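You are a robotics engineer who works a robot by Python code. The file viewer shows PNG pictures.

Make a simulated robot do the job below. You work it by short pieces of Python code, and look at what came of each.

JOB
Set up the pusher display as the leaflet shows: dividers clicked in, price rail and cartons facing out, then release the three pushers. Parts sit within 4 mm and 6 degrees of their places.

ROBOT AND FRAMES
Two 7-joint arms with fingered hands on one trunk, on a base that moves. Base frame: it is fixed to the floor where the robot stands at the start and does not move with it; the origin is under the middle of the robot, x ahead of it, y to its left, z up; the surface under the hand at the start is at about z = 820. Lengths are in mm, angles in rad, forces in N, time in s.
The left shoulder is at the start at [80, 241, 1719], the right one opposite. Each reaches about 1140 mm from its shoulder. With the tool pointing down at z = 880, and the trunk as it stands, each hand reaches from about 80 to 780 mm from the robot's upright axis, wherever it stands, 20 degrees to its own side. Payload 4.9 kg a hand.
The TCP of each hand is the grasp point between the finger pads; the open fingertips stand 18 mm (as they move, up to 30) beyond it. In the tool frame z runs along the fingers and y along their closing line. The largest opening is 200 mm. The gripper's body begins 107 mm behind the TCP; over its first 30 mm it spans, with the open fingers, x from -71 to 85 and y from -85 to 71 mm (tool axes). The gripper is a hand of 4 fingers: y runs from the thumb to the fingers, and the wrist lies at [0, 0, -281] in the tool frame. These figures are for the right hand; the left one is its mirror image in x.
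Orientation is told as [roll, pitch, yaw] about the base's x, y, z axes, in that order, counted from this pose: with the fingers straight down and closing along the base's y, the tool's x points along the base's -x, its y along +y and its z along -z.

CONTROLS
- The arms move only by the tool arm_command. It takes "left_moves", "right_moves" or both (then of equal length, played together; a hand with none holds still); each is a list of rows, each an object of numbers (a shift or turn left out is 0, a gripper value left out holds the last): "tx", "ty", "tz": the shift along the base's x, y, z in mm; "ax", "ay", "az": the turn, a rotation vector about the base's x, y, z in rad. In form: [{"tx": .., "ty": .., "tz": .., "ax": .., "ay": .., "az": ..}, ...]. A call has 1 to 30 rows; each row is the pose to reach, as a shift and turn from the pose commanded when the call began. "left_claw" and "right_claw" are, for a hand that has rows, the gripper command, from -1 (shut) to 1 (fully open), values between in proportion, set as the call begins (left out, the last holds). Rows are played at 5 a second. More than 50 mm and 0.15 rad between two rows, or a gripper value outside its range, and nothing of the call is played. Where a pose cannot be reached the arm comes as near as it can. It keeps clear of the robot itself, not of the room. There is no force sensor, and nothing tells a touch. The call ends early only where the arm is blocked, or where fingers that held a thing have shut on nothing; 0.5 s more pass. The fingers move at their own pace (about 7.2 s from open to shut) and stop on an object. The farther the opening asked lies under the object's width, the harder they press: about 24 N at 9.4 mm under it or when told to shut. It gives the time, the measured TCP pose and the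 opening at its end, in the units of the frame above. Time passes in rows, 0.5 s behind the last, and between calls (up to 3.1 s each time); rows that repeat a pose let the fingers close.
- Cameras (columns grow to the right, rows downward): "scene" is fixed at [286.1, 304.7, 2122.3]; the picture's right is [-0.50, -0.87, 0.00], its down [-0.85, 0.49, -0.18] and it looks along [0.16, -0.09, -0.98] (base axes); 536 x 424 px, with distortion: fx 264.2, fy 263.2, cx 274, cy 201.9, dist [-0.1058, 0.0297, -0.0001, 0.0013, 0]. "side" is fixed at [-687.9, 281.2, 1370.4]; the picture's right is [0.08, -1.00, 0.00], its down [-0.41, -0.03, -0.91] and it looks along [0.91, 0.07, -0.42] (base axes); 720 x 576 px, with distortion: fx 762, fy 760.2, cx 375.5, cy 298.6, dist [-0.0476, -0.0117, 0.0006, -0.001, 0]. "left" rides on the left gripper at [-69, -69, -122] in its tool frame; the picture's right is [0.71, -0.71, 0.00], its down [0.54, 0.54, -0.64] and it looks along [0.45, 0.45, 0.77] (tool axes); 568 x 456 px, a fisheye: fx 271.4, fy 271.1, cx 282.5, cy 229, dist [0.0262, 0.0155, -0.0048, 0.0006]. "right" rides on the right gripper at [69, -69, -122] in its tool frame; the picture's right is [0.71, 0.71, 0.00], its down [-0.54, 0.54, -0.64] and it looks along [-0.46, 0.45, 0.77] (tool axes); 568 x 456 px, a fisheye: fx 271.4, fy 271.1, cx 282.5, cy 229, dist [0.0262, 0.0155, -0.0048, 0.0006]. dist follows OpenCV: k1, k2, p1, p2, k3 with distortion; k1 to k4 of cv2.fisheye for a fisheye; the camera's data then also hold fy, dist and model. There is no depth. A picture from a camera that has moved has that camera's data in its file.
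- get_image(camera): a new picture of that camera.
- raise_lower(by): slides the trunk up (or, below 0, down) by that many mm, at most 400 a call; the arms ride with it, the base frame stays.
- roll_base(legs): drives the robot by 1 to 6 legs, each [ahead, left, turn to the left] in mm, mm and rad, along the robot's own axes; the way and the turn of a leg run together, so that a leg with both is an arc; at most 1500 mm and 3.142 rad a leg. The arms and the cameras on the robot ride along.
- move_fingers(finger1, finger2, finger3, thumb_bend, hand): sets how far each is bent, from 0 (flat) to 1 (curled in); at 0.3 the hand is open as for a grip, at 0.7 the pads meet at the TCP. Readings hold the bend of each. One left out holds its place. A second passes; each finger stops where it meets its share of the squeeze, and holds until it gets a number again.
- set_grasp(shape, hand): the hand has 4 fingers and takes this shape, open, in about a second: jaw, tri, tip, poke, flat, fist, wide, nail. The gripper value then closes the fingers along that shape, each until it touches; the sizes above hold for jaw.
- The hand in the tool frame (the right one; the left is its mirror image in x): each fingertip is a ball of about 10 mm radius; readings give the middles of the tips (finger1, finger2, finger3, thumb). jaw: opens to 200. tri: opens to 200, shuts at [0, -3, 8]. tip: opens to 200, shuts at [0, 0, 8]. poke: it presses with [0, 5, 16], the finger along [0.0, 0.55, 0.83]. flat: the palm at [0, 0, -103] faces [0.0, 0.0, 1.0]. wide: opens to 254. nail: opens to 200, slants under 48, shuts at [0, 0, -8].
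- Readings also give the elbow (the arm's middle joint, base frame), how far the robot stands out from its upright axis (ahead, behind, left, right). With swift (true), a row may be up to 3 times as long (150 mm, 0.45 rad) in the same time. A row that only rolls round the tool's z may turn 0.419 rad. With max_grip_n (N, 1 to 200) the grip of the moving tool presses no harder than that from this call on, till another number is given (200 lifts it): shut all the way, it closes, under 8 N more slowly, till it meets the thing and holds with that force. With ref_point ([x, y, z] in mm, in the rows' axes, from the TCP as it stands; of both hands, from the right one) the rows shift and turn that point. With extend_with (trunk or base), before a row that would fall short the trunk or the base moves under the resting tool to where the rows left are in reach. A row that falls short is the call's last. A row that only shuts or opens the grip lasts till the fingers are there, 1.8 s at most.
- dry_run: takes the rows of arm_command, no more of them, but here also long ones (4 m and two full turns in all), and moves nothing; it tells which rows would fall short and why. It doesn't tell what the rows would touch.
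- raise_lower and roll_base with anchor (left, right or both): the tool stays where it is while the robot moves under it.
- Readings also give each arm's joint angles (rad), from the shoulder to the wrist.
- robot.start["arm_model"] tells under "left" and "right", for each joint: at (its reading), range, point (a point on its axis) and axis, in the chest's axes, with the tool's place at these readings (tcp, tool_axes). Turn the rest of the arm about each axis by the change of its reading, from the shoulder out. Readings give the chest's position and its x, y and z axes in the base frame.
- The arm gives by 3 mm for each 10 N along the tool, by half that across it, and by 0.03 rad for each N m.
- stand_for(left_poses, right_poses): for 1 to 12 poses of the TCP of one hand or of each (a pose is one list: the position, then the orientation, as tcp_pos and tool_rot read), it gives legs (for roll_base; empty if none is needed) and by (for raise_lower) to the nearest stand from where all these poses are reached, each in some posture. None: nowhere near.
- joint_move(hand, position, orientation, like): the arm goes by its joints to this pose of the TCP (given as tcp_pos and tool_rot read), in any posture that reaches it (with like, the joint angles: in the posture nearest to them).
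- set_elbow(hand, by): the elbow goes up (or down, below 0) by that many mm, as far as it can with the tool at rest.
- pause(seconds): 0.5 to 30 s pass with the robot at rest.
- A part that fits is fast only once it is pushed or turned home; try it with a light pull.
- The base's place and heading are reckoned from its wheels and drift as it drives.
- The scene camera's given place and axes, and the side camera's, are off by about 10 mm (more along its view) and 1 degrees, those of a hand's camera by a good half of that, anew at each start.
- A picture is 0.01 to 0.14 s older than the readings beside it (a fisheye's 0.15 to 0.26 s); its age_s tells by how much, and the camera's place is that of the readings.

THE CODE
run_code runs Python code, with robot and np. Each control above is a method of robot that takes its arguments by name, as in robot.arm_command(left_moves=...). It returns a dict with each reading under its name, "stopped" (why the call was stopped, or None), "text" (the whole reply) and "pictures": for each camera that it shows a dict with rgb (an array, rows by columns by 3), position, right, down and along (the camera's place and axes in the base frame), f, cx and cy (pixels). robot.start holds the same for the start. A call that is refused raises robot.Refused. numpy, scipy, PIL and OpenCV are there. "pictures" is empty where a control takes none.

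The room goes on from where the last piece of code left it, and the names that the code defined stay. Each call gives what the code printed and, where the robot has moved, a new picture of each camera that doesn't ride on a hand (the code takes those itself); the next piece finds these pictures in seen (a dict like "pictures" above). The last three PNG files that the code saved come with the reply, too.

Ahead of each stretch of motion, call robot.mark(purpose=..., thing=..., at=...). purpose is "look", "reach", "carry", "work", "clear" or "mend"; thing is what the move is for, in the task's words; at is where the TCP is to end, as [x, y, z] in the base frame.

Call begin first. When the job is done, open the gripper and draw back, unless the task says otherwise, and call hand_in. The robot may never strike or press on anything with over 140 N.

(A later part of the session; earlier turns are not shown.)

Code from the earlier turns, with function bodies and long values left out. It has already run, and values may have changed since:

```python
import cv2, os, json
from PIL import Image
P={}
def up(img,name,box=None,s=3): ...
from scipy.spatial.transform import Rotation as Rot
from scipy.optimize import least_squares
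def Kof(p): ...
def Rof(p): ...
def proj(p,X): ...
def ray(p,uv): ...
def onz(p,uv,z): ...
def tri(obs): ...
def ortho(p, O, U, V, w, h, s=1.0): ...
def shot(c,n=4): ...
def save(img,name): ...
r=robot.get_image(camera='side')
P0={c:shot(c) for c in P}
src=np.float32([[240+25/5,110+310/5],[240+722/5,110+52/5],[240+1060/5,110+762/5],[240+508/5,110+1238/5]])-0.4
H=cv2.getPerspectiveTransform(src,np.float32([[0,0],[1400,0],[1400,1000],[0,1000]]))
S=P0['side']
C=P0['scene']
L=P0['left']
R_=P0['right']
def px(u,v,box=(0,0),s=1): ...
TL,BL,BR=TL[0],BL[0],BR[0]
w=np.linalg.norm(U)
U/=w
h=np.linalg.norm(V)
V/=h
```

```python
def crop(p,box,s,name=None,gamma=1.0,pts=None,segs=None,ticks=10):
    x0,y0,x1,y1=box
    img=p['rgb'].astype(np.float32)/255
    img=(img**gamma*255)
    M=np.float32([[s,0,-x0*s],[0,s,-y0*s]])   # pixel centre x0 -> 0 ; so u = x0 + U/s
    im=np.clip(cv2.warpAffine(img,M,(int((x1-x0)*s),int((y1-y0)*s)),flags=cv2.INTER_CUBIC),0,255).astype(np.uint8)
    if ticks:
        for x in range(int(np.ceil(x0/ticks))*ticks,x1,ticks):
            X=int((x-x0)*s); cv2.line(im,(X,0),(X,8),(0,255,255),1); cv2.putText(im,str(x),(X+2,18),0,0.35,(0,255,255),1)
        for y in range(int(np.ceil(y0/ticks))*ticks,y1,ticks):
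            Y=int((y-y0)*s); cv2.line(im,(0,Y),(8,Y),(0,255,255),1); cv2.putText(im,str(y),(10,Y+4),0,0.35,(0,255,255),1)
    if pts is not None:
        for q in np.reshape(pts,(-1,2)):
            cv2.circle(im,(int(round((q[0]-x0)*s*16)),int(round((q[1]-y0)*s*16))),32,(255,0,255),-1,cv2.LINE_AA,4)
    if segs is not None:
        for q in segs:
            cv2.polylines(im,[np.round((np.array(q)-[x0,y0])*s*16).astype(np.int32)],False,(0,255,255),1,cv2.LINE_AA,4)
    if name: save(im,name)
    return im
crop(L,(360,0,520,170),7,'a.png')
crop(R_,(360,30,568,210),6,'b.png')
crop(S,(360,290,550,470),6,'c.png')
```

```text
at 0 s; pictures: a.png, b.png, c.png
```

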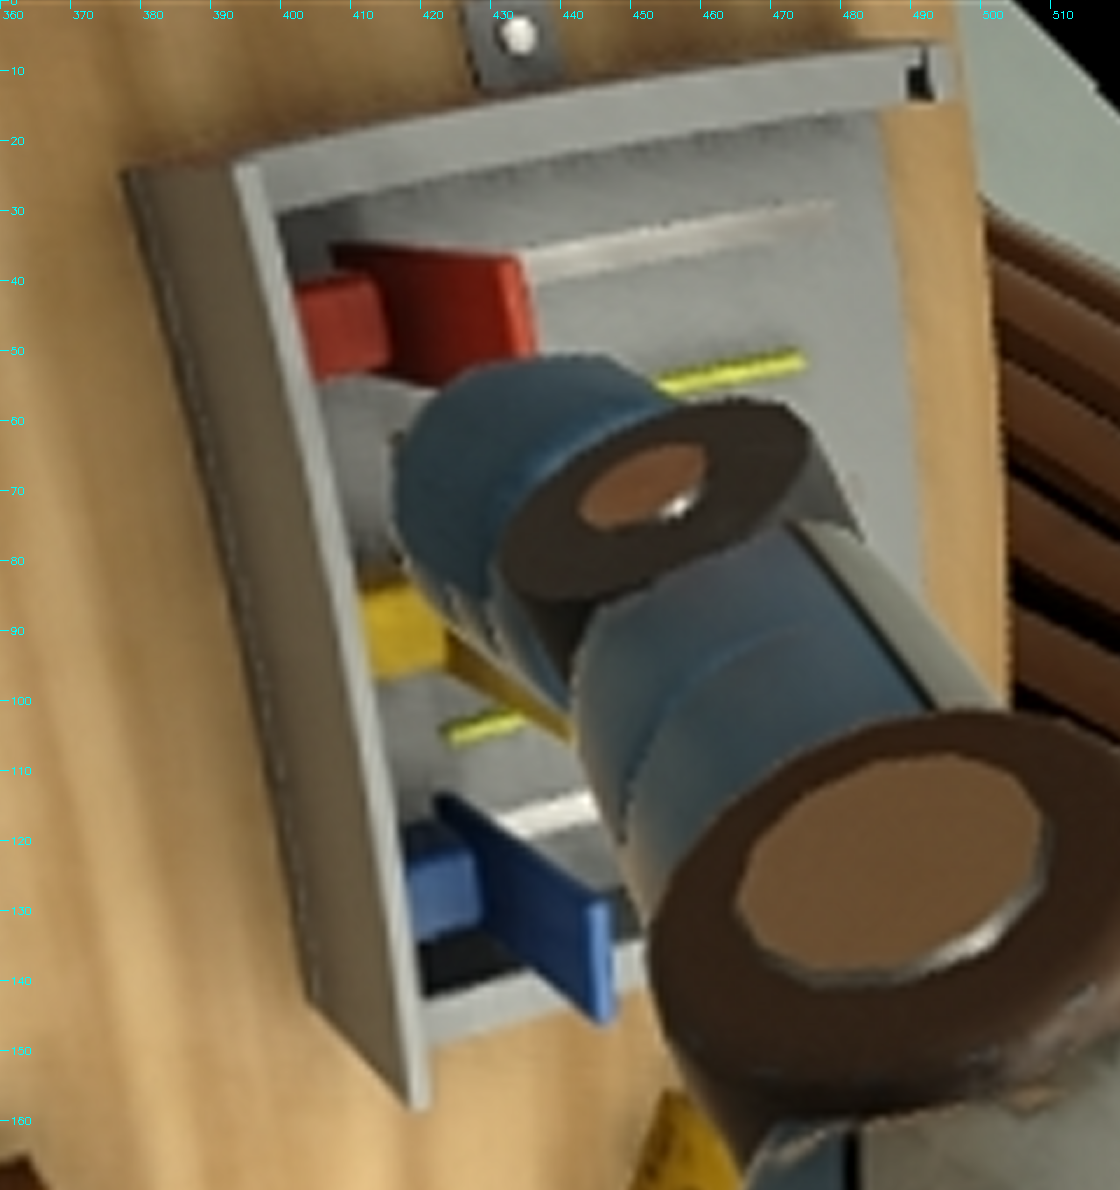

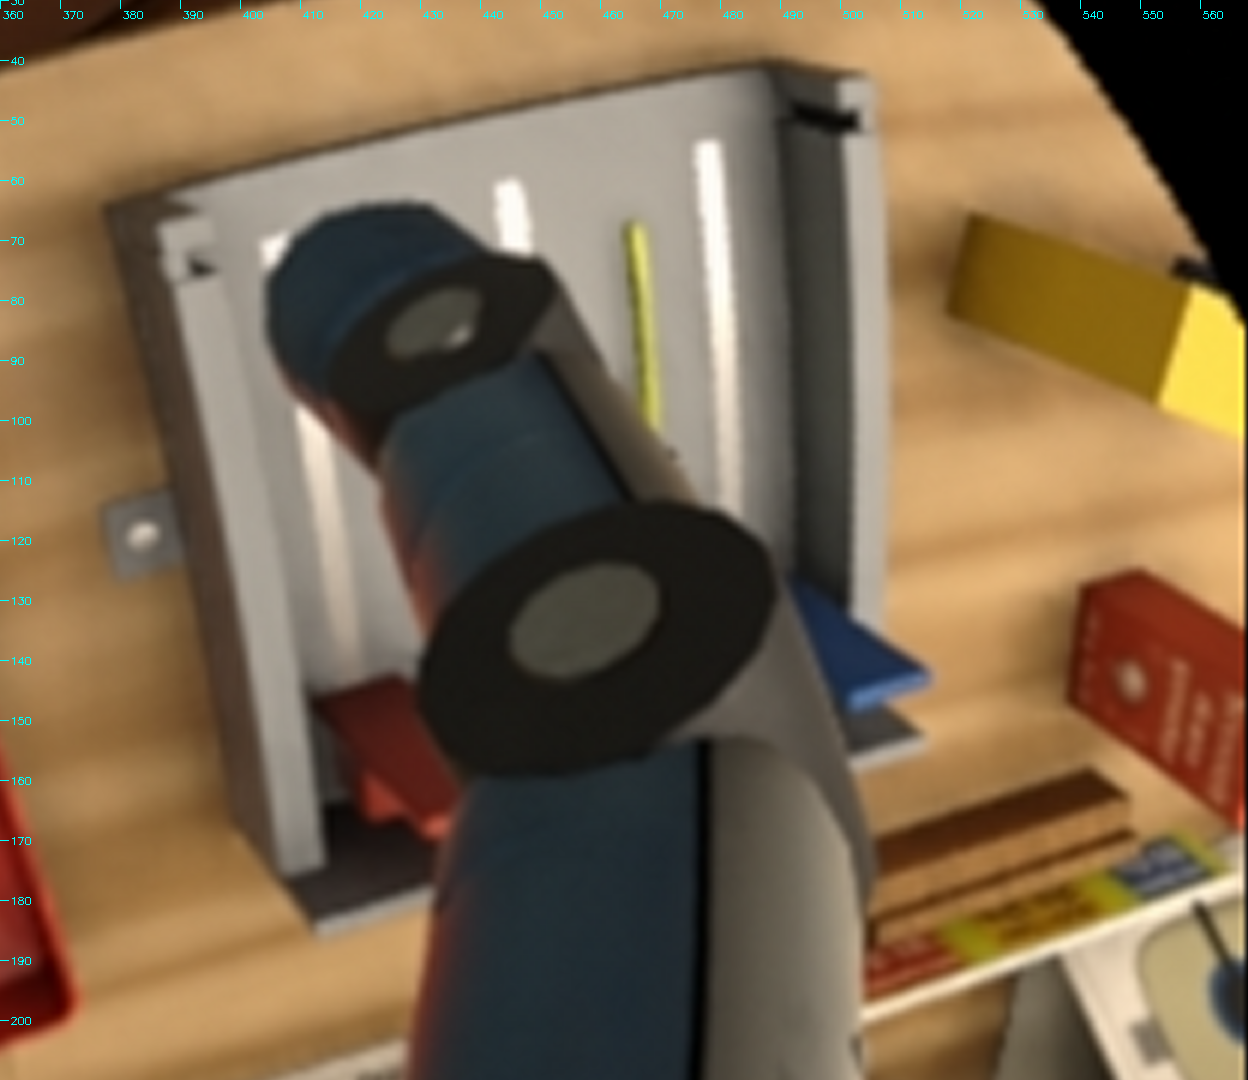

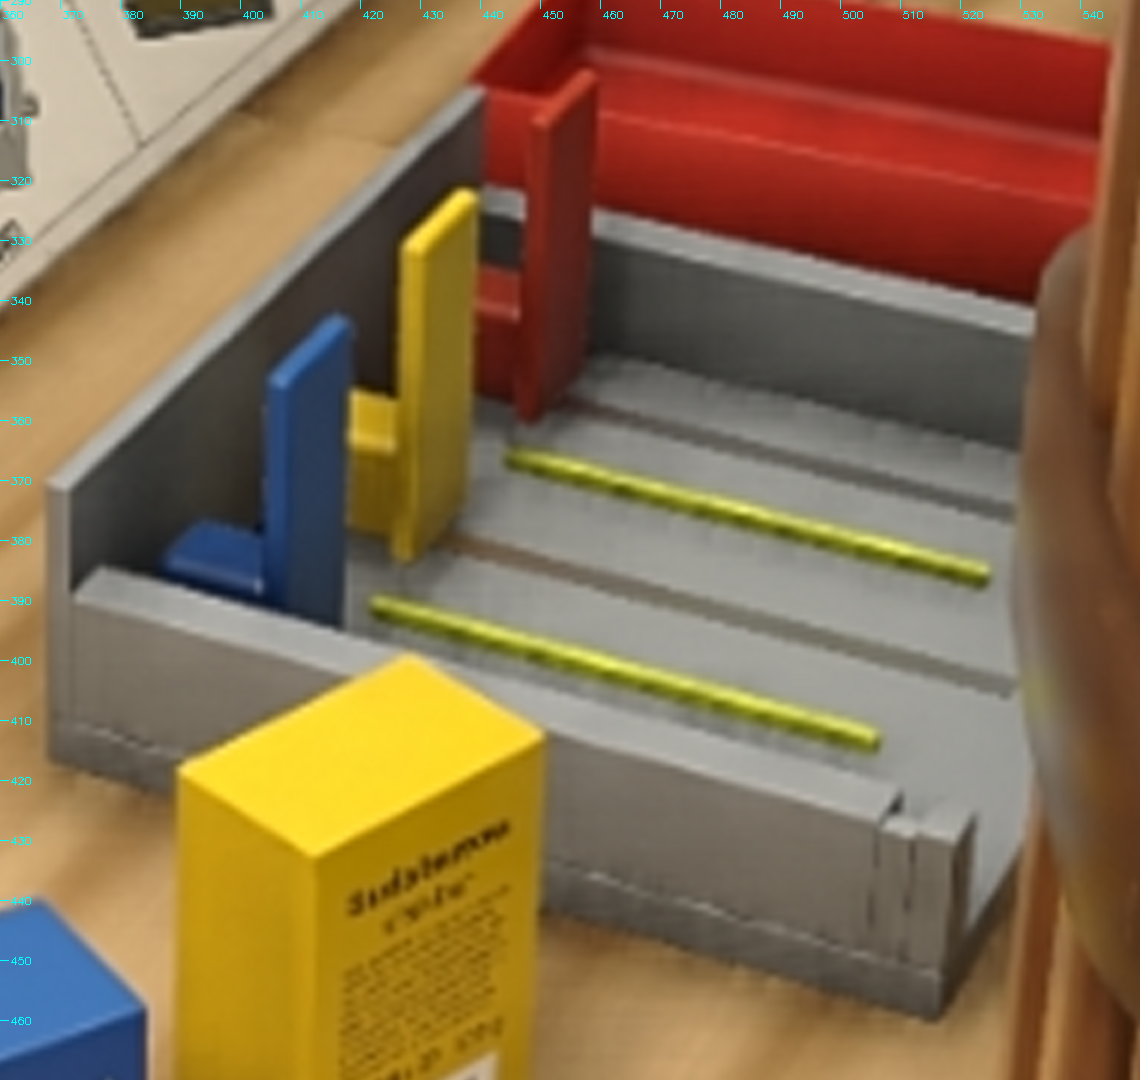

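```python
crop(L,(260,140,480,320),6,'a.png',gamma=0.7)
crop(C,(205,195,335,385),7,'b.png')
crop(S,(120,320,400,555),5,'c.png',gamma=0.7)
```

```text
at 0 s; pictures: a.png, b.png, c.png
```

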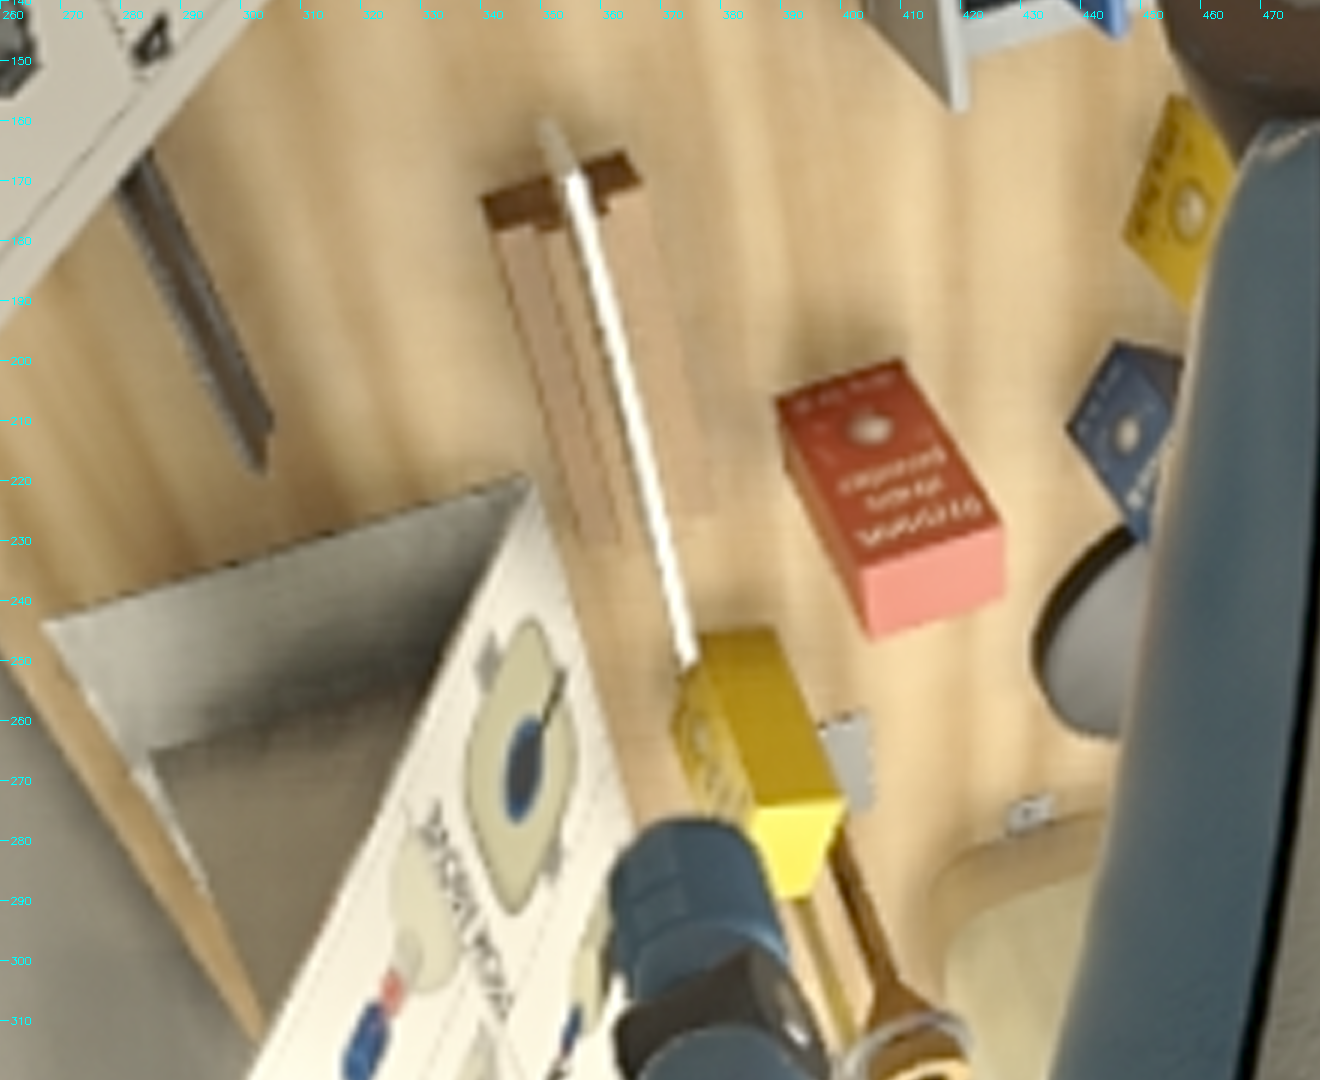

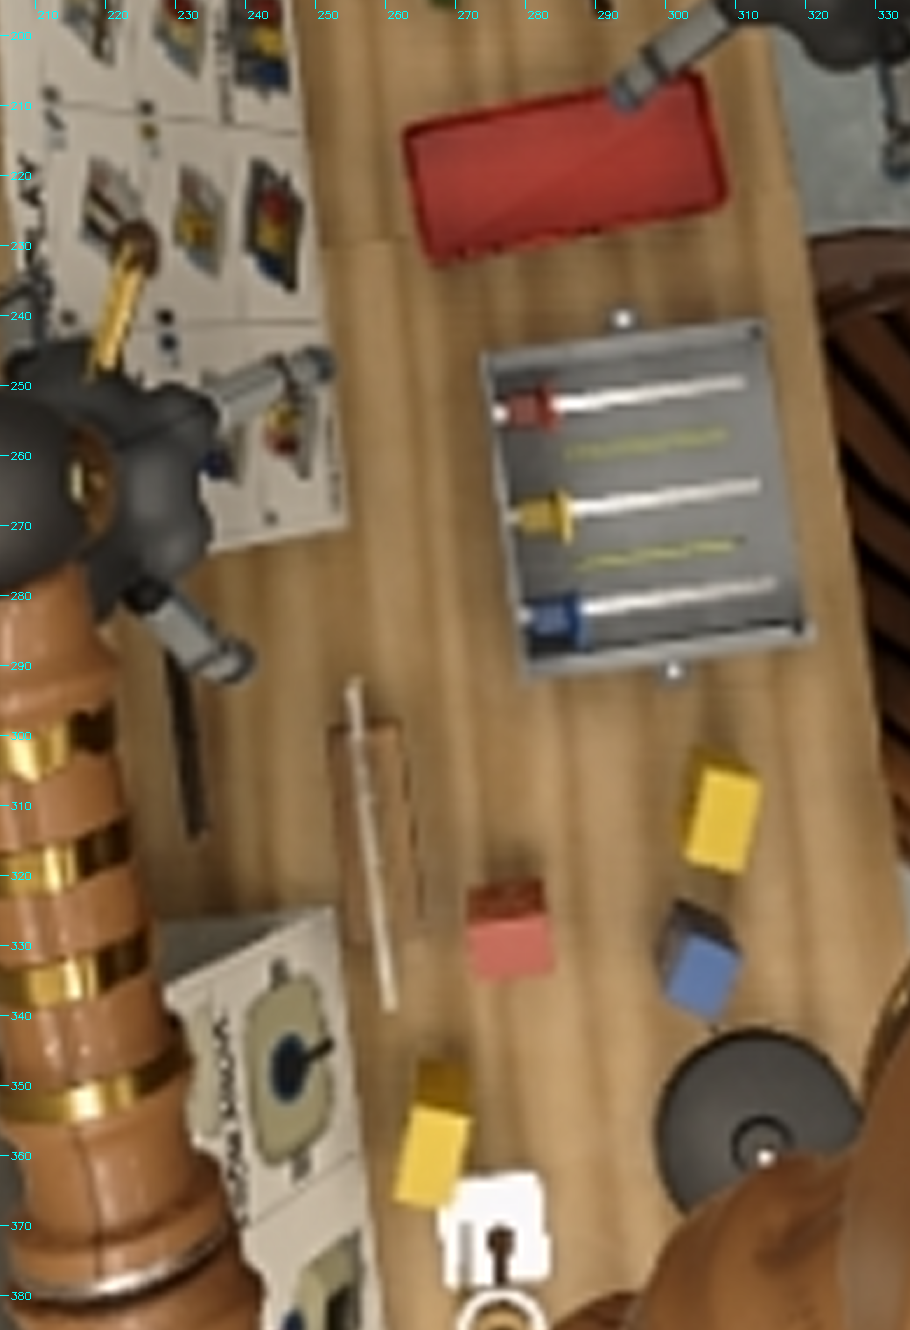

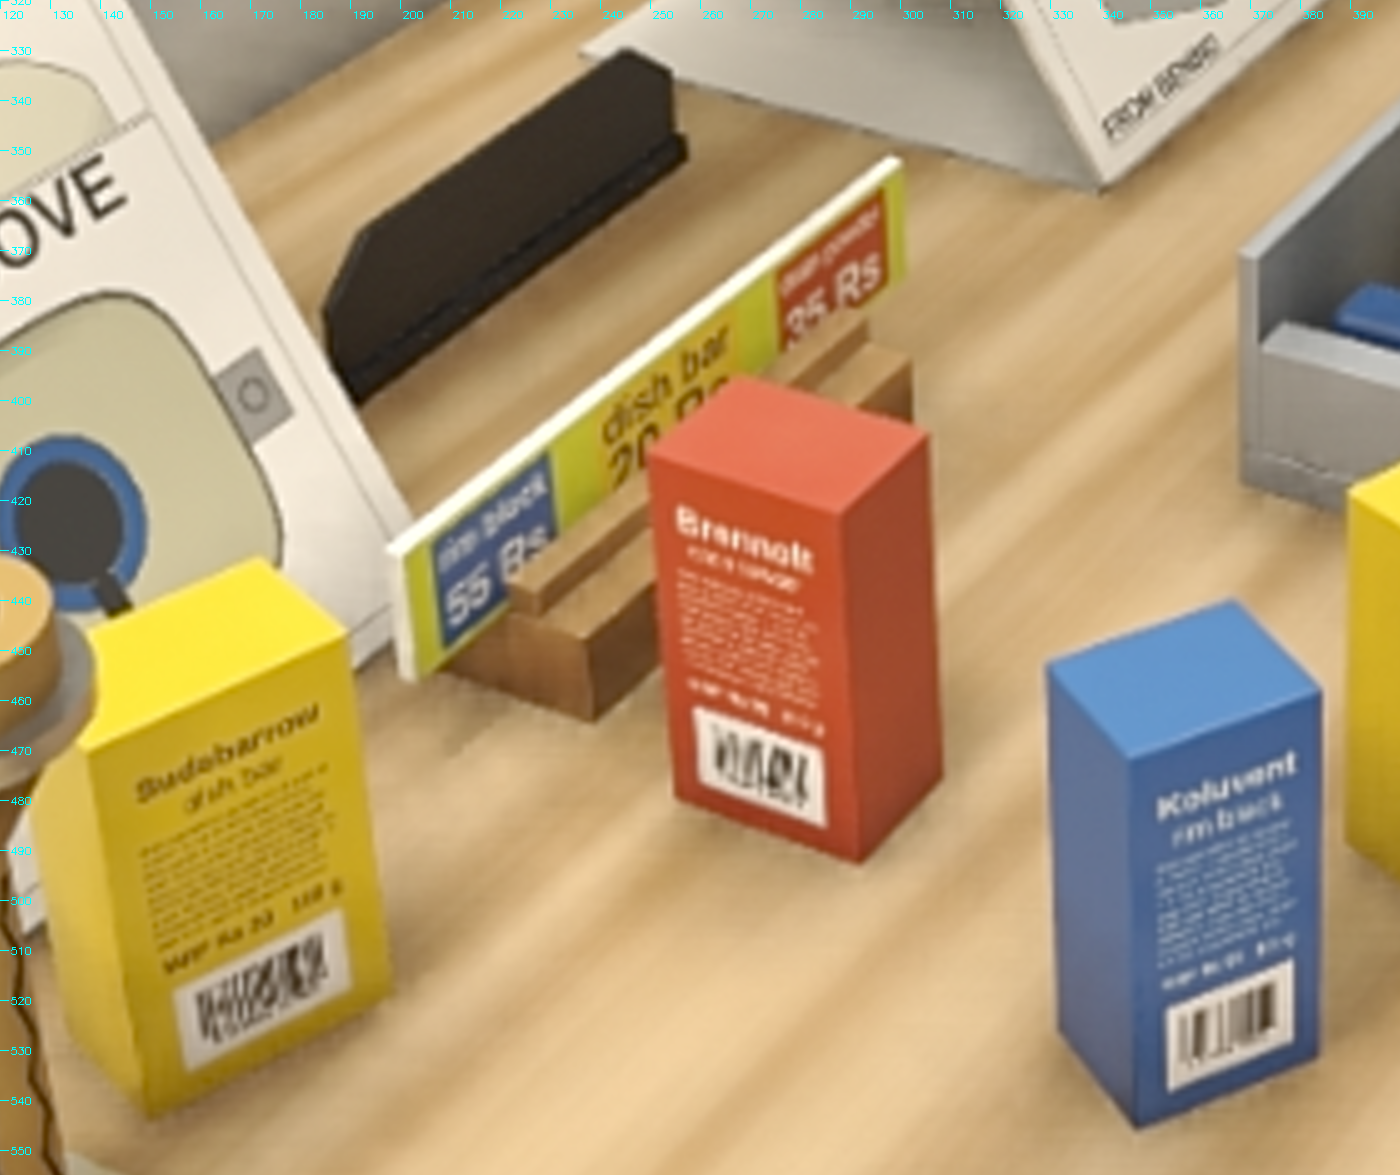

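```python
crop(R_,(120,130,320,350),5,'a.png',gamma=0.7)
crop(C,(190,115,310,240),9,'b.png')
crop(S,(200,60,570,300),4,'c.png',gamma=0.8,ticks=20)
```

```text
at 0 s; pictures: a.png, b.png, c.png
```

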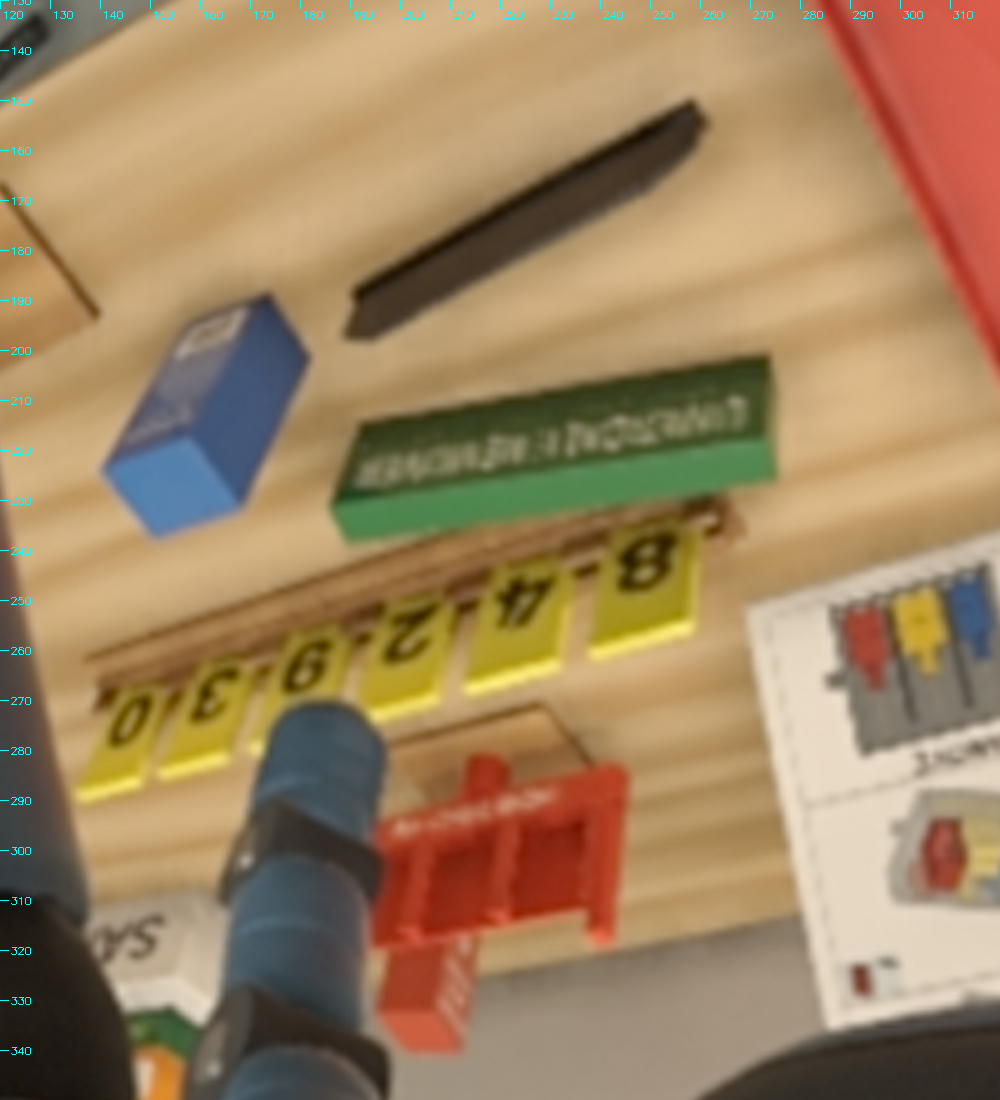

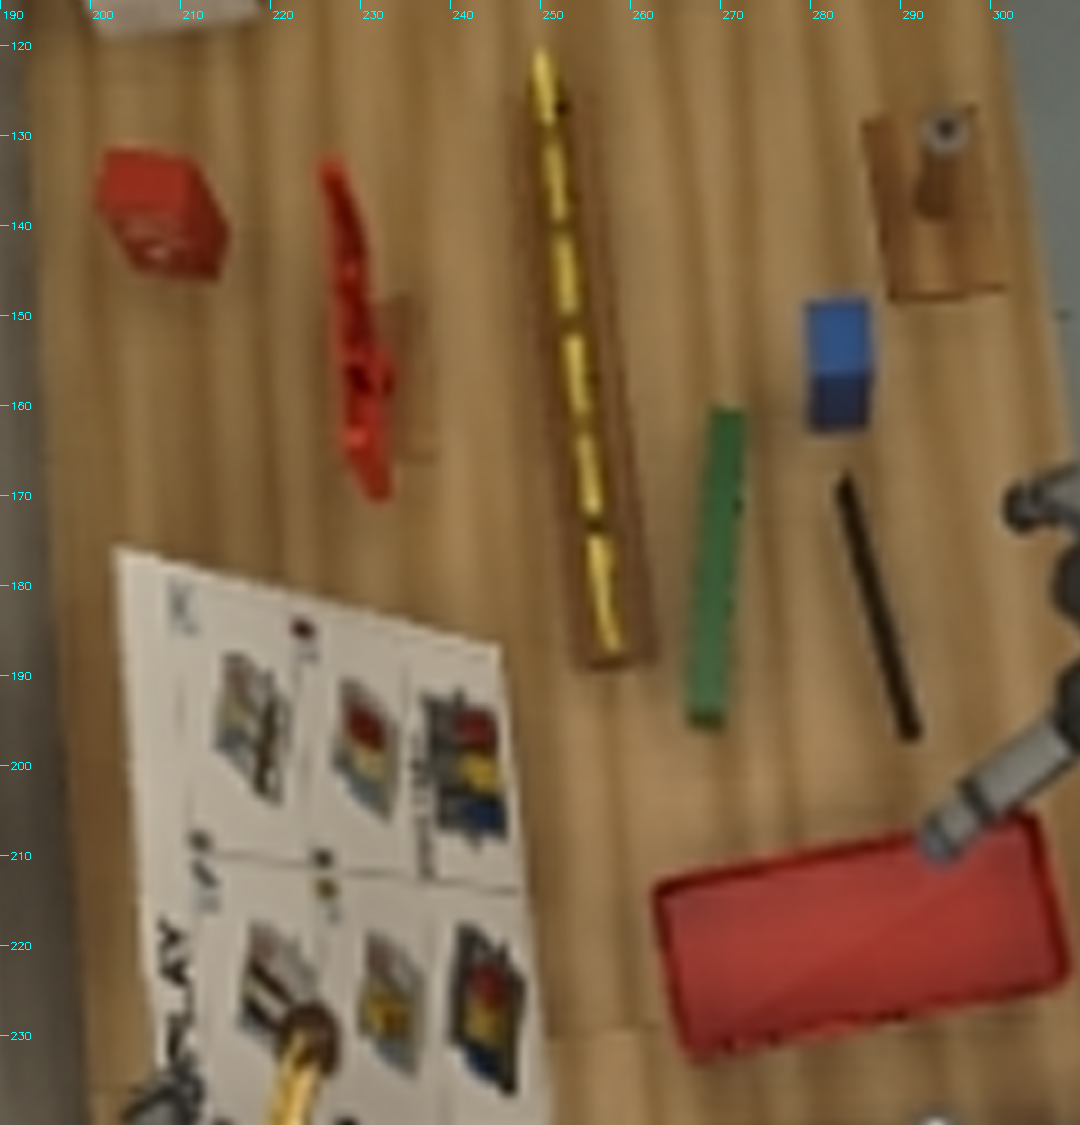

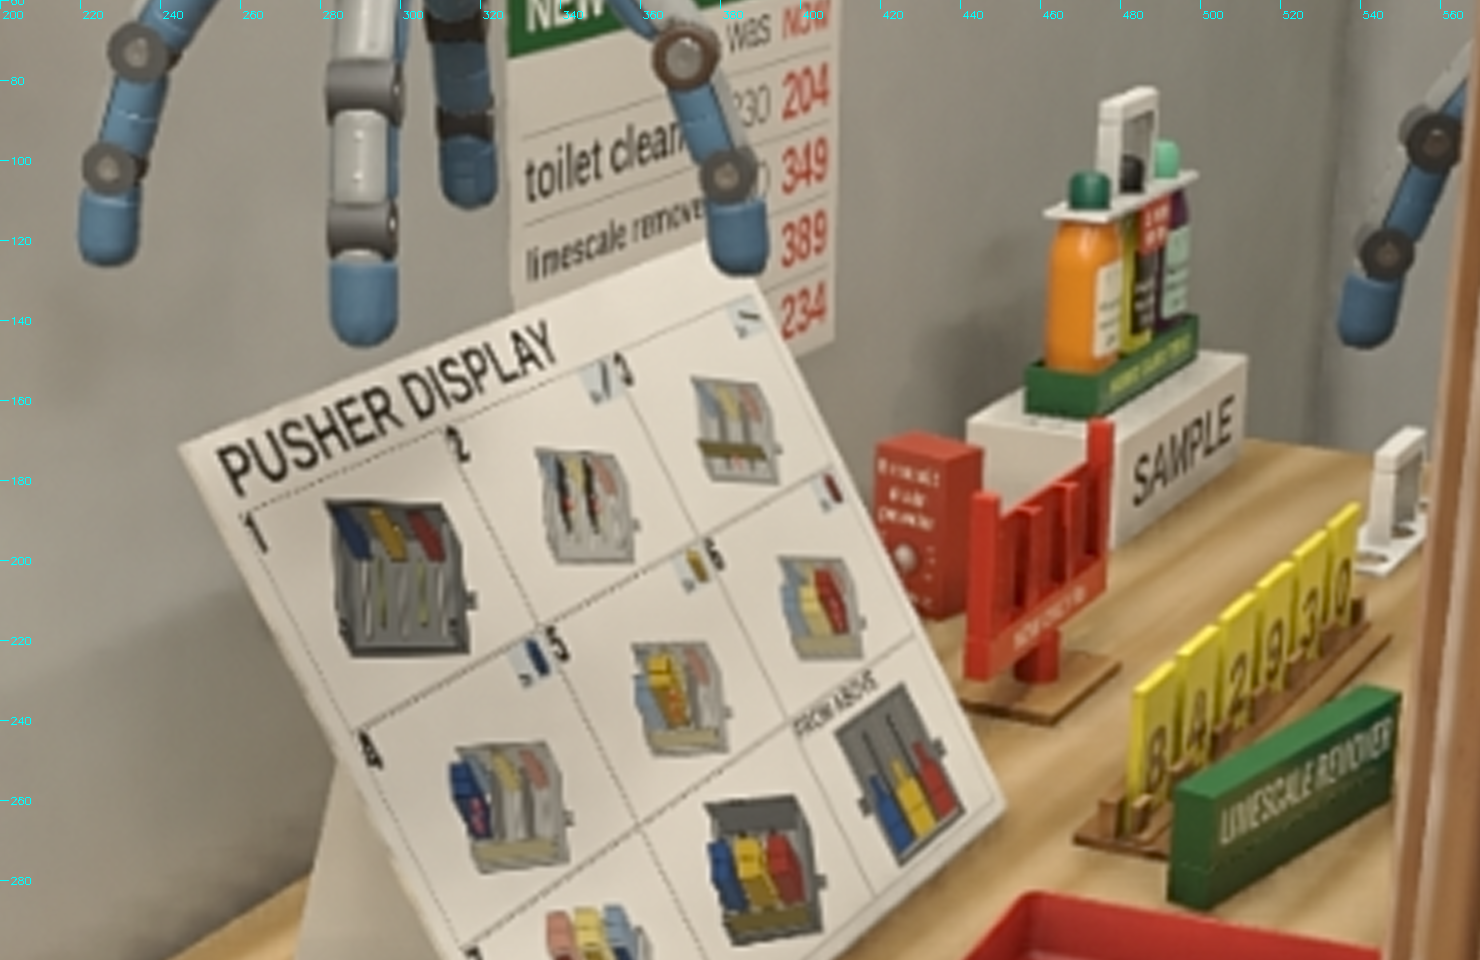

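```python
R0=np.diag([-1.,1,-1])
def Rtool(rpy): return Rot.from_euler('xyz',rpy).as_matrix()@R0
def rpy_of(R): return Rot.from_matrix(R@R0).as_euler('xyz')
def orth(M):
    u,s,vt=np.linalg.svd(M); return u@vt
st=robot.start
MNT={}
for h in ['left','right']:
    Rt=Rtool(st[h+'_tool_rot']); t=np.array(st[h+'_tcp_pos']); p=P0[h]
    MNT[h]=(Rt.T@(p['position']-t), orth(Rof(p))@Rt); print(h,MNT[h])
PR={}  # name -> [value, prior, sigma]
def par(n,v,s): PR[n]=[float(v),float(v),float(s)]
def vals(): return {k:v[0] for k,v in PR.items()}
for c,sp,sr in [('scene',10,.017),('side',10,.017),('left',5,.01),('right',5,.01)]:
    for i in range(3): par(f'{c}_t{i}',0,sp*(1.5 if i==2 else 1)); par(f'{c}_r{i}',0,sr)
IM={}
def addim(name,p,cam,rd=None):
    d=dict(p=p,cam=cam,rd=rd)
    if cam in MNT:
        Rt=orth(Rof(p)).T@MNT[cam][1]; d['Rt']=Rt; d['t']=p['position']-Rt@MNT[cam][0]
        for i in range(3): par(f'{name}_t{i}',0,0.6); par(f'{name}_r{i}',0,0.002)
    IM[name]=d
def v3(q,n): return np.array([q[n+'0'],q[n+'1'],q[n+'2']])
def rv(v): return cv2.Rodrigues(np.asarray(v,float))[0]
def toolpose(q,name):
    d=IM[name]; return d['t']+v3(q,name+'_t'), rv(v3(q,name+'_r'))@d['Rt']
def cam(q,name):
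    d=IM[name]; c=d['cam']; p=dict(d['p'])
    if c in MNT:
        t,Rt=toolpose(q,name); Rc=rv(v3(q,c+'_r'))@MNT[c][1]@Rt.T
        pos=t+Rt@(MNT[c][0]+MNT[c][1].T@v3(q,c+'_t'))
    else:
        Rn=orth(Rof(p)); Rc=rv(v3(q,c+'_r'))@Rn; pos=p['position']+Rn.T@v3(q,c+'_t')
    p['position']=pos; p['right'],p['down'],p['along']=Rc; return p
addim('S0',S,'side');addim('C0',C,'scene');addim('L0',L,'left',st);addim('R0',R_,'right',st)
par('z0',820,5)
def obj(n,x,y,a): par(n+'_x',x,100);par(n+'_y',y,100);par(n+'_a',np.radians(a),1)
obj('tray',170,245,-24);obj('r1',-25,465,66);obj('r2',950,320,-110);obj('y1',-25,305,140);obj('y2',-115,570,140);obj('b1',-105,370,120);obj('b2',670,30,150);obj('rail',65,515,-24);obj('dA',190,605,-114);obj('dB',555,75,-108)
for k,v in dict(W=110,D=100,hb=10,hs=40,hB=60,tb=4,ts=12,rx1=-35,rx2=33,ry0=-60,ry1=55,rz=13,pw=15,pbx=-66,pyx=0,prx=66,pby=65,pyy=60,pry=65,pbh=75,pyh=85,prh=85,rl=103,rt=4,rz0=20,rz1=55,rw=48,rd=36,rh=90,yw=55,yd=33,yh=90,bw=42,bd=33,bh=85).items(): par(k,v,30)
def Rz(a): c,s=np.cos(a),np.sin(a); return np.array([[c,-s,0],[s,c,0],[0,0,1.]])
def o2w(q,n,X): return np.asarray(X,float)@Rz(q[n+'_a']).T+[q[n+'_x'],q[n+'_y'],q['z0']]
def w2o(q,n,X): return (np.asarray(X,float)-[q[n+'_x'],q[n+'_y'],q['z0']])@Rz(q[n+'_a'])
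_cc={}
def ev(e,q):
    if e not in _cc: _cc[e]=compile(e,'e','eval')
    return np.array(eval(_cc[e],{},q),float)
def point(q,n,e):
    if n=='free': return v3(q,e)
    if n in IM:
        t,Rt=toolpose(q,n); return t+Rt@ev(e,q)
    return o2w(q,n,ev(e,q))
OBS=[]
def cn(n,s):
    c=n[0]; m={'+':'0.5','-':'-0.5','0':'0'}
    return f"({m[s[0]]}*{c}w,{m[s[1]]}*{c}d,{c+'h' if s[2]=='h' else 0})"
def ob(im,org,s,lst,sig=0.6):
    for n,e,u,v in lst:
        if n in('r1','r2','y1','y2','b1','b2') and len(e)==3: e=cn(n,e)
        uv=np.array([org[0]+u/s,org[1]+v/s])
        if n=='free' and e+'0' not in PR:
            X=onz(IM[im]['p'],uv,850)
            for i in range(3): par(e+str(i),X[i],1000)
        OBS.append((im,n,e,uv,sig))
T='tray';F='free'
ob('C0',(205,195),7,[(F,'scrR',623,319),(T,'W,D,hB',481,353),(T,'-W,D,hB',524,679),(T,'-W,-D,hs',815,641),(T,'W,-D,hs',767,319),('rail','rl,0,rz1',353,679),('rail','-rl,0,rz1',391,1010),(F,'lBL',349,526),(F,'pBR',333,907),('y1','00h',724,816),('b1','00h',703,981),('r1','00h',511,949),('y2','00h',434,1157)])
ob('C0',(190,115),9,[(F,'lBR',499,647),(F,'g1',723,713),(F,'g2',688,710),(F,'g3',746,410),(F,'g4',712,407),(F,'d8',614,652),(F,'d0',540,48),('b2','00h',838,335),('r2','00h',145,178)])
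ob('L0',(360,0),7,[(T,'W,D,0',121,172),(T,'W,D,hB',233,166),(T,'W,D-tb,hB',257,162),(T,'-W,D,0',307,999),(T,'-W,D,hB',411,1112),(T,'-W,D-tb,hB',432,1106),(F,'scrR',519,35),(T,'rx2,ry0,rz',806,361),(T,'rx1,ry1,rz',447,738),(T,'pbx-pw,pby,pbh',604,1022),(T,'pbx+pw,pby,pbh',597,901),(T,'prx+pw,pry,prh',511,258),(T,'W-ts,-D,hs',960,98)])
ob('R0',(360,30),6,[(T,'W,-D,0',103,207),(T,'W,-D,hs',157,227),(T,'-W,-D,hs',872,76),(T,'-W+ts,-D,hs',838,79),(T,'W,D,hB',318,936),(T,'-W,D,hB',928,746),(F,'scrR',144,535),(T,'rx1,ry0,rz',635,222),(T,'pbx-pw,pby,pbh',929,679),(T,'pbx+pw,pby,pbh',851,701),('r1','--0',1082,588),('r1','+-0',1068,700),('r1','-+0',1140,568),('y1','-+0',972,213),('y1','--0',947,313),('y1','-+h',1191,284),('y1','--h',1158,403)])
ob('S0',(360,290),6,[(T,'-W,D,0',49,757),(T,'-W,D,hB',48,484),(T,'-W,D-tb,hB',69,489),(T,'W,D,hB',470,85),(T,'W,D-tb,hB',487,89),(T,'-W,-D,0',940,1022),(T,'-W,-D,hs',953,842),(T,'-W+ts,-D,hs',977,812),(T,'-W,D-tb,hs',72,598),(T,'-W+ts,D-tb,hs',103,567),(T,'rx1,ry1,rz',371,604),(T,'rx1,ry0,rz',879,741),(T,'rx2,ry1,rz',506,457),(T,'rx2,ry0,rz',989,576),(T,'pbx-pw,pby,pbh',278,379),(T,'pbx+pw,pby,pbh',343,316),(T,'pyx-pw,pyy,pyh',411,247),(T,'pyx+pw,pyy,pyh',467,191),(T,'prx-pw,pry,prh',540,120),(T,'prx+pw,pry,prh',588,71),(T,'-W,-D,hb',942,975),('y1','+-h',178,768),('y1','++h',313,858),('y1','-+h',545,735),('y1','--h',411,654)])
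ob('S0',(120,320),5,[('r1','++h',649,452),('r1','-+h',841,512),('r1','--h',931,432),('r1','+-h',743,375),('r1','++0',675,797),('r1','-+0',861,866),('r1','--0',944,778),('b1','+-h',1046,665),('b1','++h',1131,758),('b1','-+h',1323,690),('b1','--h',1236,599),('b1','+-0',1058,1028),('b1','++0',1138,1131),('b1','-+0',1319,1056),('y2','++h',88,751),('y2','-+h',348,632),('y2','--h',259,556),('y2','++0',149,1120),('y2','-+0',394,992),('rail','-rl,0,rz1',394,549),('rail','rl,0,rz1',896,160),('rail','-rl,0,rz0',409,680),('rail','rl,-rt/2,rz0',907,275),(F,'lBL',1104,188)])
ob('L0',(260,140),6,[('r1','+-0',775,398),('r1','--0',902,358),('r1','+-h',862,567),('r1','--h',1003,526),('r1','-+h',1004,597),('r1','++h',871,639),('rail','rl,0,rz1',574,174),('rail','-rl,0,rz1',689,664),('rail','rl,0,rz0',547,120),('y2','-+0',774,628),('y2','-+h',842,797),('y2','--h',750,806),('b1','--0',1117,341),('b1','+-0',1066,430),('y1','--0',1171,95),('y1','+-0',1124,240),(F,'pBR',530,478)])
ob('R0',(120,130),5,[('b2','++0',271,292),('b2','+-0',311,357),('b2','++h',190,436),('b2','+-h',241,507),('b2','--h',157,539),('b2','-+h',101,469),(F,'g1',773,433),(F,'g2',776,480),(F,'g3',331,504),(F,'g4',347,543),(F,'lBR',745,607),(F,'d8',693,629),(F,'d0',79,797)])
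ob('S0',(200,60),4,[(F,'g1',1203,797),(F,'g2',1174,789),(F,'g4',1366,685),(F,'g3',1400,690),(F,'d8',1139,688),(F,'d0',1355,504),(F,'lBR',1006,808),(F,'lTL',179,446),('r2','--h',875,444),('r2','+-h',949,457),('r2','++h',983,446),('r2','-+h',912,432),('r2','+-0',945,619),('L0','0,110,8',108,238),('L0','0,-110,8',738,247),('L0','110,0,8',364,313),('L0','-110,0,8',468,182),('R0','0,110,8',1366,320)],0.8)
ob('L0',(0,0),2,[(F,'lTL',460,464)])
for i in range(3): PR['lTL%d'%i][0]=TL[i]
EXTRA=[]
def resid(q,detail=False):
    cams={}; out=[]
    by={}
    for o in OBS: by.setdefault(o[0],[]).append(o)
    for im,l in by.items():
        c=cam(q,im); X=np.array([point(q,o[1],o[2]) for o in l]); r=proj(c,X)-np.array([o[3] for o in l])
        if detail:
            print(im,'rms',np.sqrt((r**2).mean()).round(2),[(o[1],o[2],x.round(1)) for o,x in zip(l,r) if np.abs(x).max()>2.2*o[4]])
        out.append((r/np.array([o[4] for o in l])[:,None]).ravel())
    for f in EXTRA: out.append(f(q))
    return np.concatenate(out)
SD={}
def solve(names=None,fn=None,nfev=30):
    fn=fn or resid
    names=names or list(PR); q=vals(); x0=np.array([q[n] for n in names]); pr=np.array([PR[n][1] for n in names]); sg=np.array([PR[n][2] for n in names])
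    sc=np.array([0.003 if PR[n][2]<=1 and ('_r' in n or n.endswith('_a')) else 1 for n in names])
    def f(x):
        xx=x0+x*sc; q.update(zip(names,xx)); r=fn(q); r=np.sign(r)*np.sqrt(2*4*(np.sqrt(1+r*r/4)-1)); return np.r_[r,(xx-pr)/sg]
    def jac(x):
        f0=f(x); return np.array([(f(x+1e-3*e)-f0)/1e-3 for e in np.eye(len(x))]).T
    s=least_squares(f,np.zeros(len(names)),jac=jac,max_nfev=nfev,method='lm',ftol=1e-5)
    sd=np.sqrt(np.diag(np.linalg.inv(s.jac.T@s.jac)))*sc
    for n,v,e in zip(names,x0+s.x*sc,sd): PR[n][0]=v; SD[n]=e
    return s.cost
def show(pre):
    print('; '.join(f"{n}={np.degrees(PR[n][0]):.2f}°±{np.degrees(SD.get(n,0)):.2f}" if (n.endswith('_a') or n[-3:-1]=='_r') else f"{n}={PR[n][0]:.1f}±{SD.get(n,0):.1f}" for n in PR if (pre is None or any(n==p or (p.endswith('_') and n.startswith(p)) for p in pre))))
print(solve()); resid(vals(),True); show(None)
```

```text
left (array([ -69.564,  -68.437, -122.404]), array([[ 0.708, -0.707,  0.005],
       [ 0.543,  0.54 , -0.643],
       [ 0.452,  0.457,  0.766]]))
right (array([  70.4  ,  -70.579, -120.571]), array([[ 0.707,  0.707,  0.002],
       [-0.54 ,  0.543, -0.643],
       [-0.456,  0.453,  0.766]]))
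41.31356548773982
C0 rms 0.65 [('free', 'd8', array([-0.5, -3.8]))]
L0 rms 0.19 []
R0 rms 0.29 []
S0 rms 0.26 []
scene_t0=1.9±8.3; scene_r0=-1.28°±0.36; scene_t1=-9.4±7.9; scene_r1=-0.25°±0.37; scene_t2=-16.8±5.0; scene_r2=-0.48°±0.26; side_t0=-1.6±4.5; side_r0=0.28°±0.08; side_t1=1.0±1.8; side_r1=-0.07°±0.22; side_t2=-1.9±3.8; side_r2=0.10°±0.13; left_t0=4.9±3.0; left_r0=0.30°±0.19; left_t1=-0.2±2.4; left_r1=-0.24°±0.25; left_t2=7.7±1.8; left_r2=-0.12°±0.24; right_t0=2.1±3.2; right_r0=0.32°±0.24; right_t1=10.2±2.2; right_r1=-0.15°±0.23; right_t2=-4.0±2.2; right_r2=-0.40°±0.22; L0_t0=-0.0±0.6; L0_r0=0.01°±0.11; L0_t1=-0.2±0.6; L0_r1=-0.00°±0.11; L0_t2=0.1±0.6; L0_r2=0.00°±0.11; R0_t0=0.0±0.6; R0_r0=-0.00°±0.11; R0_t1=0.2±0.6; R0_r1=0.01°±0.11; R0_t2=-0.1±0.6; R0_r2=-0.01°±0.11; z0=818.0±2.1; tray_x=197.4±3.1; tray_y=222.1±1.2; tray_a=-23.11°±0.25; r1_x=2.6±3.1; r1_y=443.8±1.9; r1_a=66.89°±0.61; r2_x=990.2±7.1; r2_y=287.2±2.7; r2_a=-123.22°±2.20; y1_x=2.1±3.0; y1_y=288.3±1.8; y1_a=135.17°±0.66; y2_x=-83.0±3.2; y2_y=552.0±2.4; y2_a=137.99°±0.73; b1_x=-74.6±2.9; b1_y=349.3±2.1; b1_a=125.02°±0.64; b2_x=707.1±5.0; b2_y=-1.5±2.3; b2_a=154.39°±1.19; rail_x=95.4±3.2; rail_y=494.5±1.7; rail_a=-23.26°±0.34; dA_x=190.0±100.0; dA_y=605.0±100.0; dA_a=-114.00°±57.30; dB_x=555.0±100.0; dB_y=75.0±100.0; dB_a=-108.00°±57.30; W=110.0±0.6; D=99.6±0.5; hb=11.0±1.0; hs=42.2±0.6; hB=68.9±0.7; tb=5.3±0.5; ts=13.3±0.7; rx1=-41.6±0.7; rx2=33.7±0.9; ry0=-63.1±0.6; ry1=54.9±0.7; rz=14.5±0.6; pw=15.3±0.4; pbx=-70.9±0.7; pyx=0.2±22.8; prx=68.3±0.9; pby=57.9±0.5; pyy=59.8±9.6; pry=57.7±0.7; pbh=92.9±0.7; pyh=90.8±12.6; prh=93.3±1.0; rl=103.0±0.6; rt=3.4±2.3; rz0=25.7±0.8; rz1=61.3±0.8; rw=49.7±0.6; rd=35.1±0.6; rh=93.8±0.6; yw=57.7±0.6; yd=35.3±0.6; yh=93.6±0.6; bw=43.2±0.5; bd=34.8±0.6; bh=93.8±0.7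; scrR0=307.7±3.4; scrR1=169.4±1.4; scrR2=820.6±2.7; lBL0=281.6±4.5; lBL1=410.2±1.4; lBL2=821.1±2.8; pBR0=65.0±5.0; pBR1=547.5±2.7; pBR2=820.1±5.8; lBR0=671.7±5.1; lBR1=244.2±1.9; lBR2=821.0±2.8; g10=562.2±4.4; g11=159.1±1.7; g12=871.6±2.6; g20=575.7±4.5; g21=173.4±1.7; g22=871.7±2.5; g30=706.5±5.5; g31=57.3±2.2; g32=873.7±2.9; g40=719.9±5.6; g41=72.7±2.2; g42=872.2±2.9; d80=634.3±4.9; d81=187.1±1.8; d82=898.2±2.5; d00=954.6±7.8; d01=53.0±3.0; d02=894.5±3.1; lTL0=339.2±3.6; lTL1=549.2±1.5; lTL2=1082.8±1.5
at 0 s; pictures: none, as the robot has not moved
```

```python
OBS[:]=[o for o in OBS if not(o[0]=='C0' and o[2]=='d8')]
def circ(c,X,r,n=40):
    d=X-c['position']; L_=np.linalg.norm(d); d=d/L_; a=np.cross(d,[0.3,0.2,1]); a/=np.linalg.norm(a); b=np.cross(d,a); th=np.linspace(0,2*np.pi,n)
    return proj(c,X-d*r*r/L_+r*np.sqrt(1-(r/L_)**2)*(np.outer(np.cos(th),a)+np.outer(np.sin(th),b)))
q=vals()
for im,h,nm in [('L0','left','a.png'),('R0','right','b.png')]:
    c=cam(q,im); t,Rt=toolpose(q,im); ims=[]
    for f in [[110,0,8],[0,110,8],[-110,0,8],[0,-110,8]]:
        X=t+Rt@f; u=proj(c,X).round().astype(int); print(im,f,u-40)
        ims.append(crop(c,(u[0]-40,u[1]-40,u[0]+40,u[1]+40),7,segs=[circ(c,X,10)],gamma=0.7))
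    save(np.vstack([np.hstack(ims[:2]),np.hstack(ims[2:])]),nm)
crop(S,(175,320,270,410),12,'c.png',gamma=0.45)
```

```text
L0 [110, 0, 8] [335 251]
L0 [0, 110, 8] [141 251]
L0 [-110, 0, 8] [73 47]
L0 [0, -110, 8] [398  44]
R0 [110, 0, 8] [387  41]
R0 [0, 110, 8] [333 239]
R0 [-110, 0, 8] [147 239]
R0 [0, -110, 8] [90 44]
at 0 s; pictures: a.png, b.png, c.png
```

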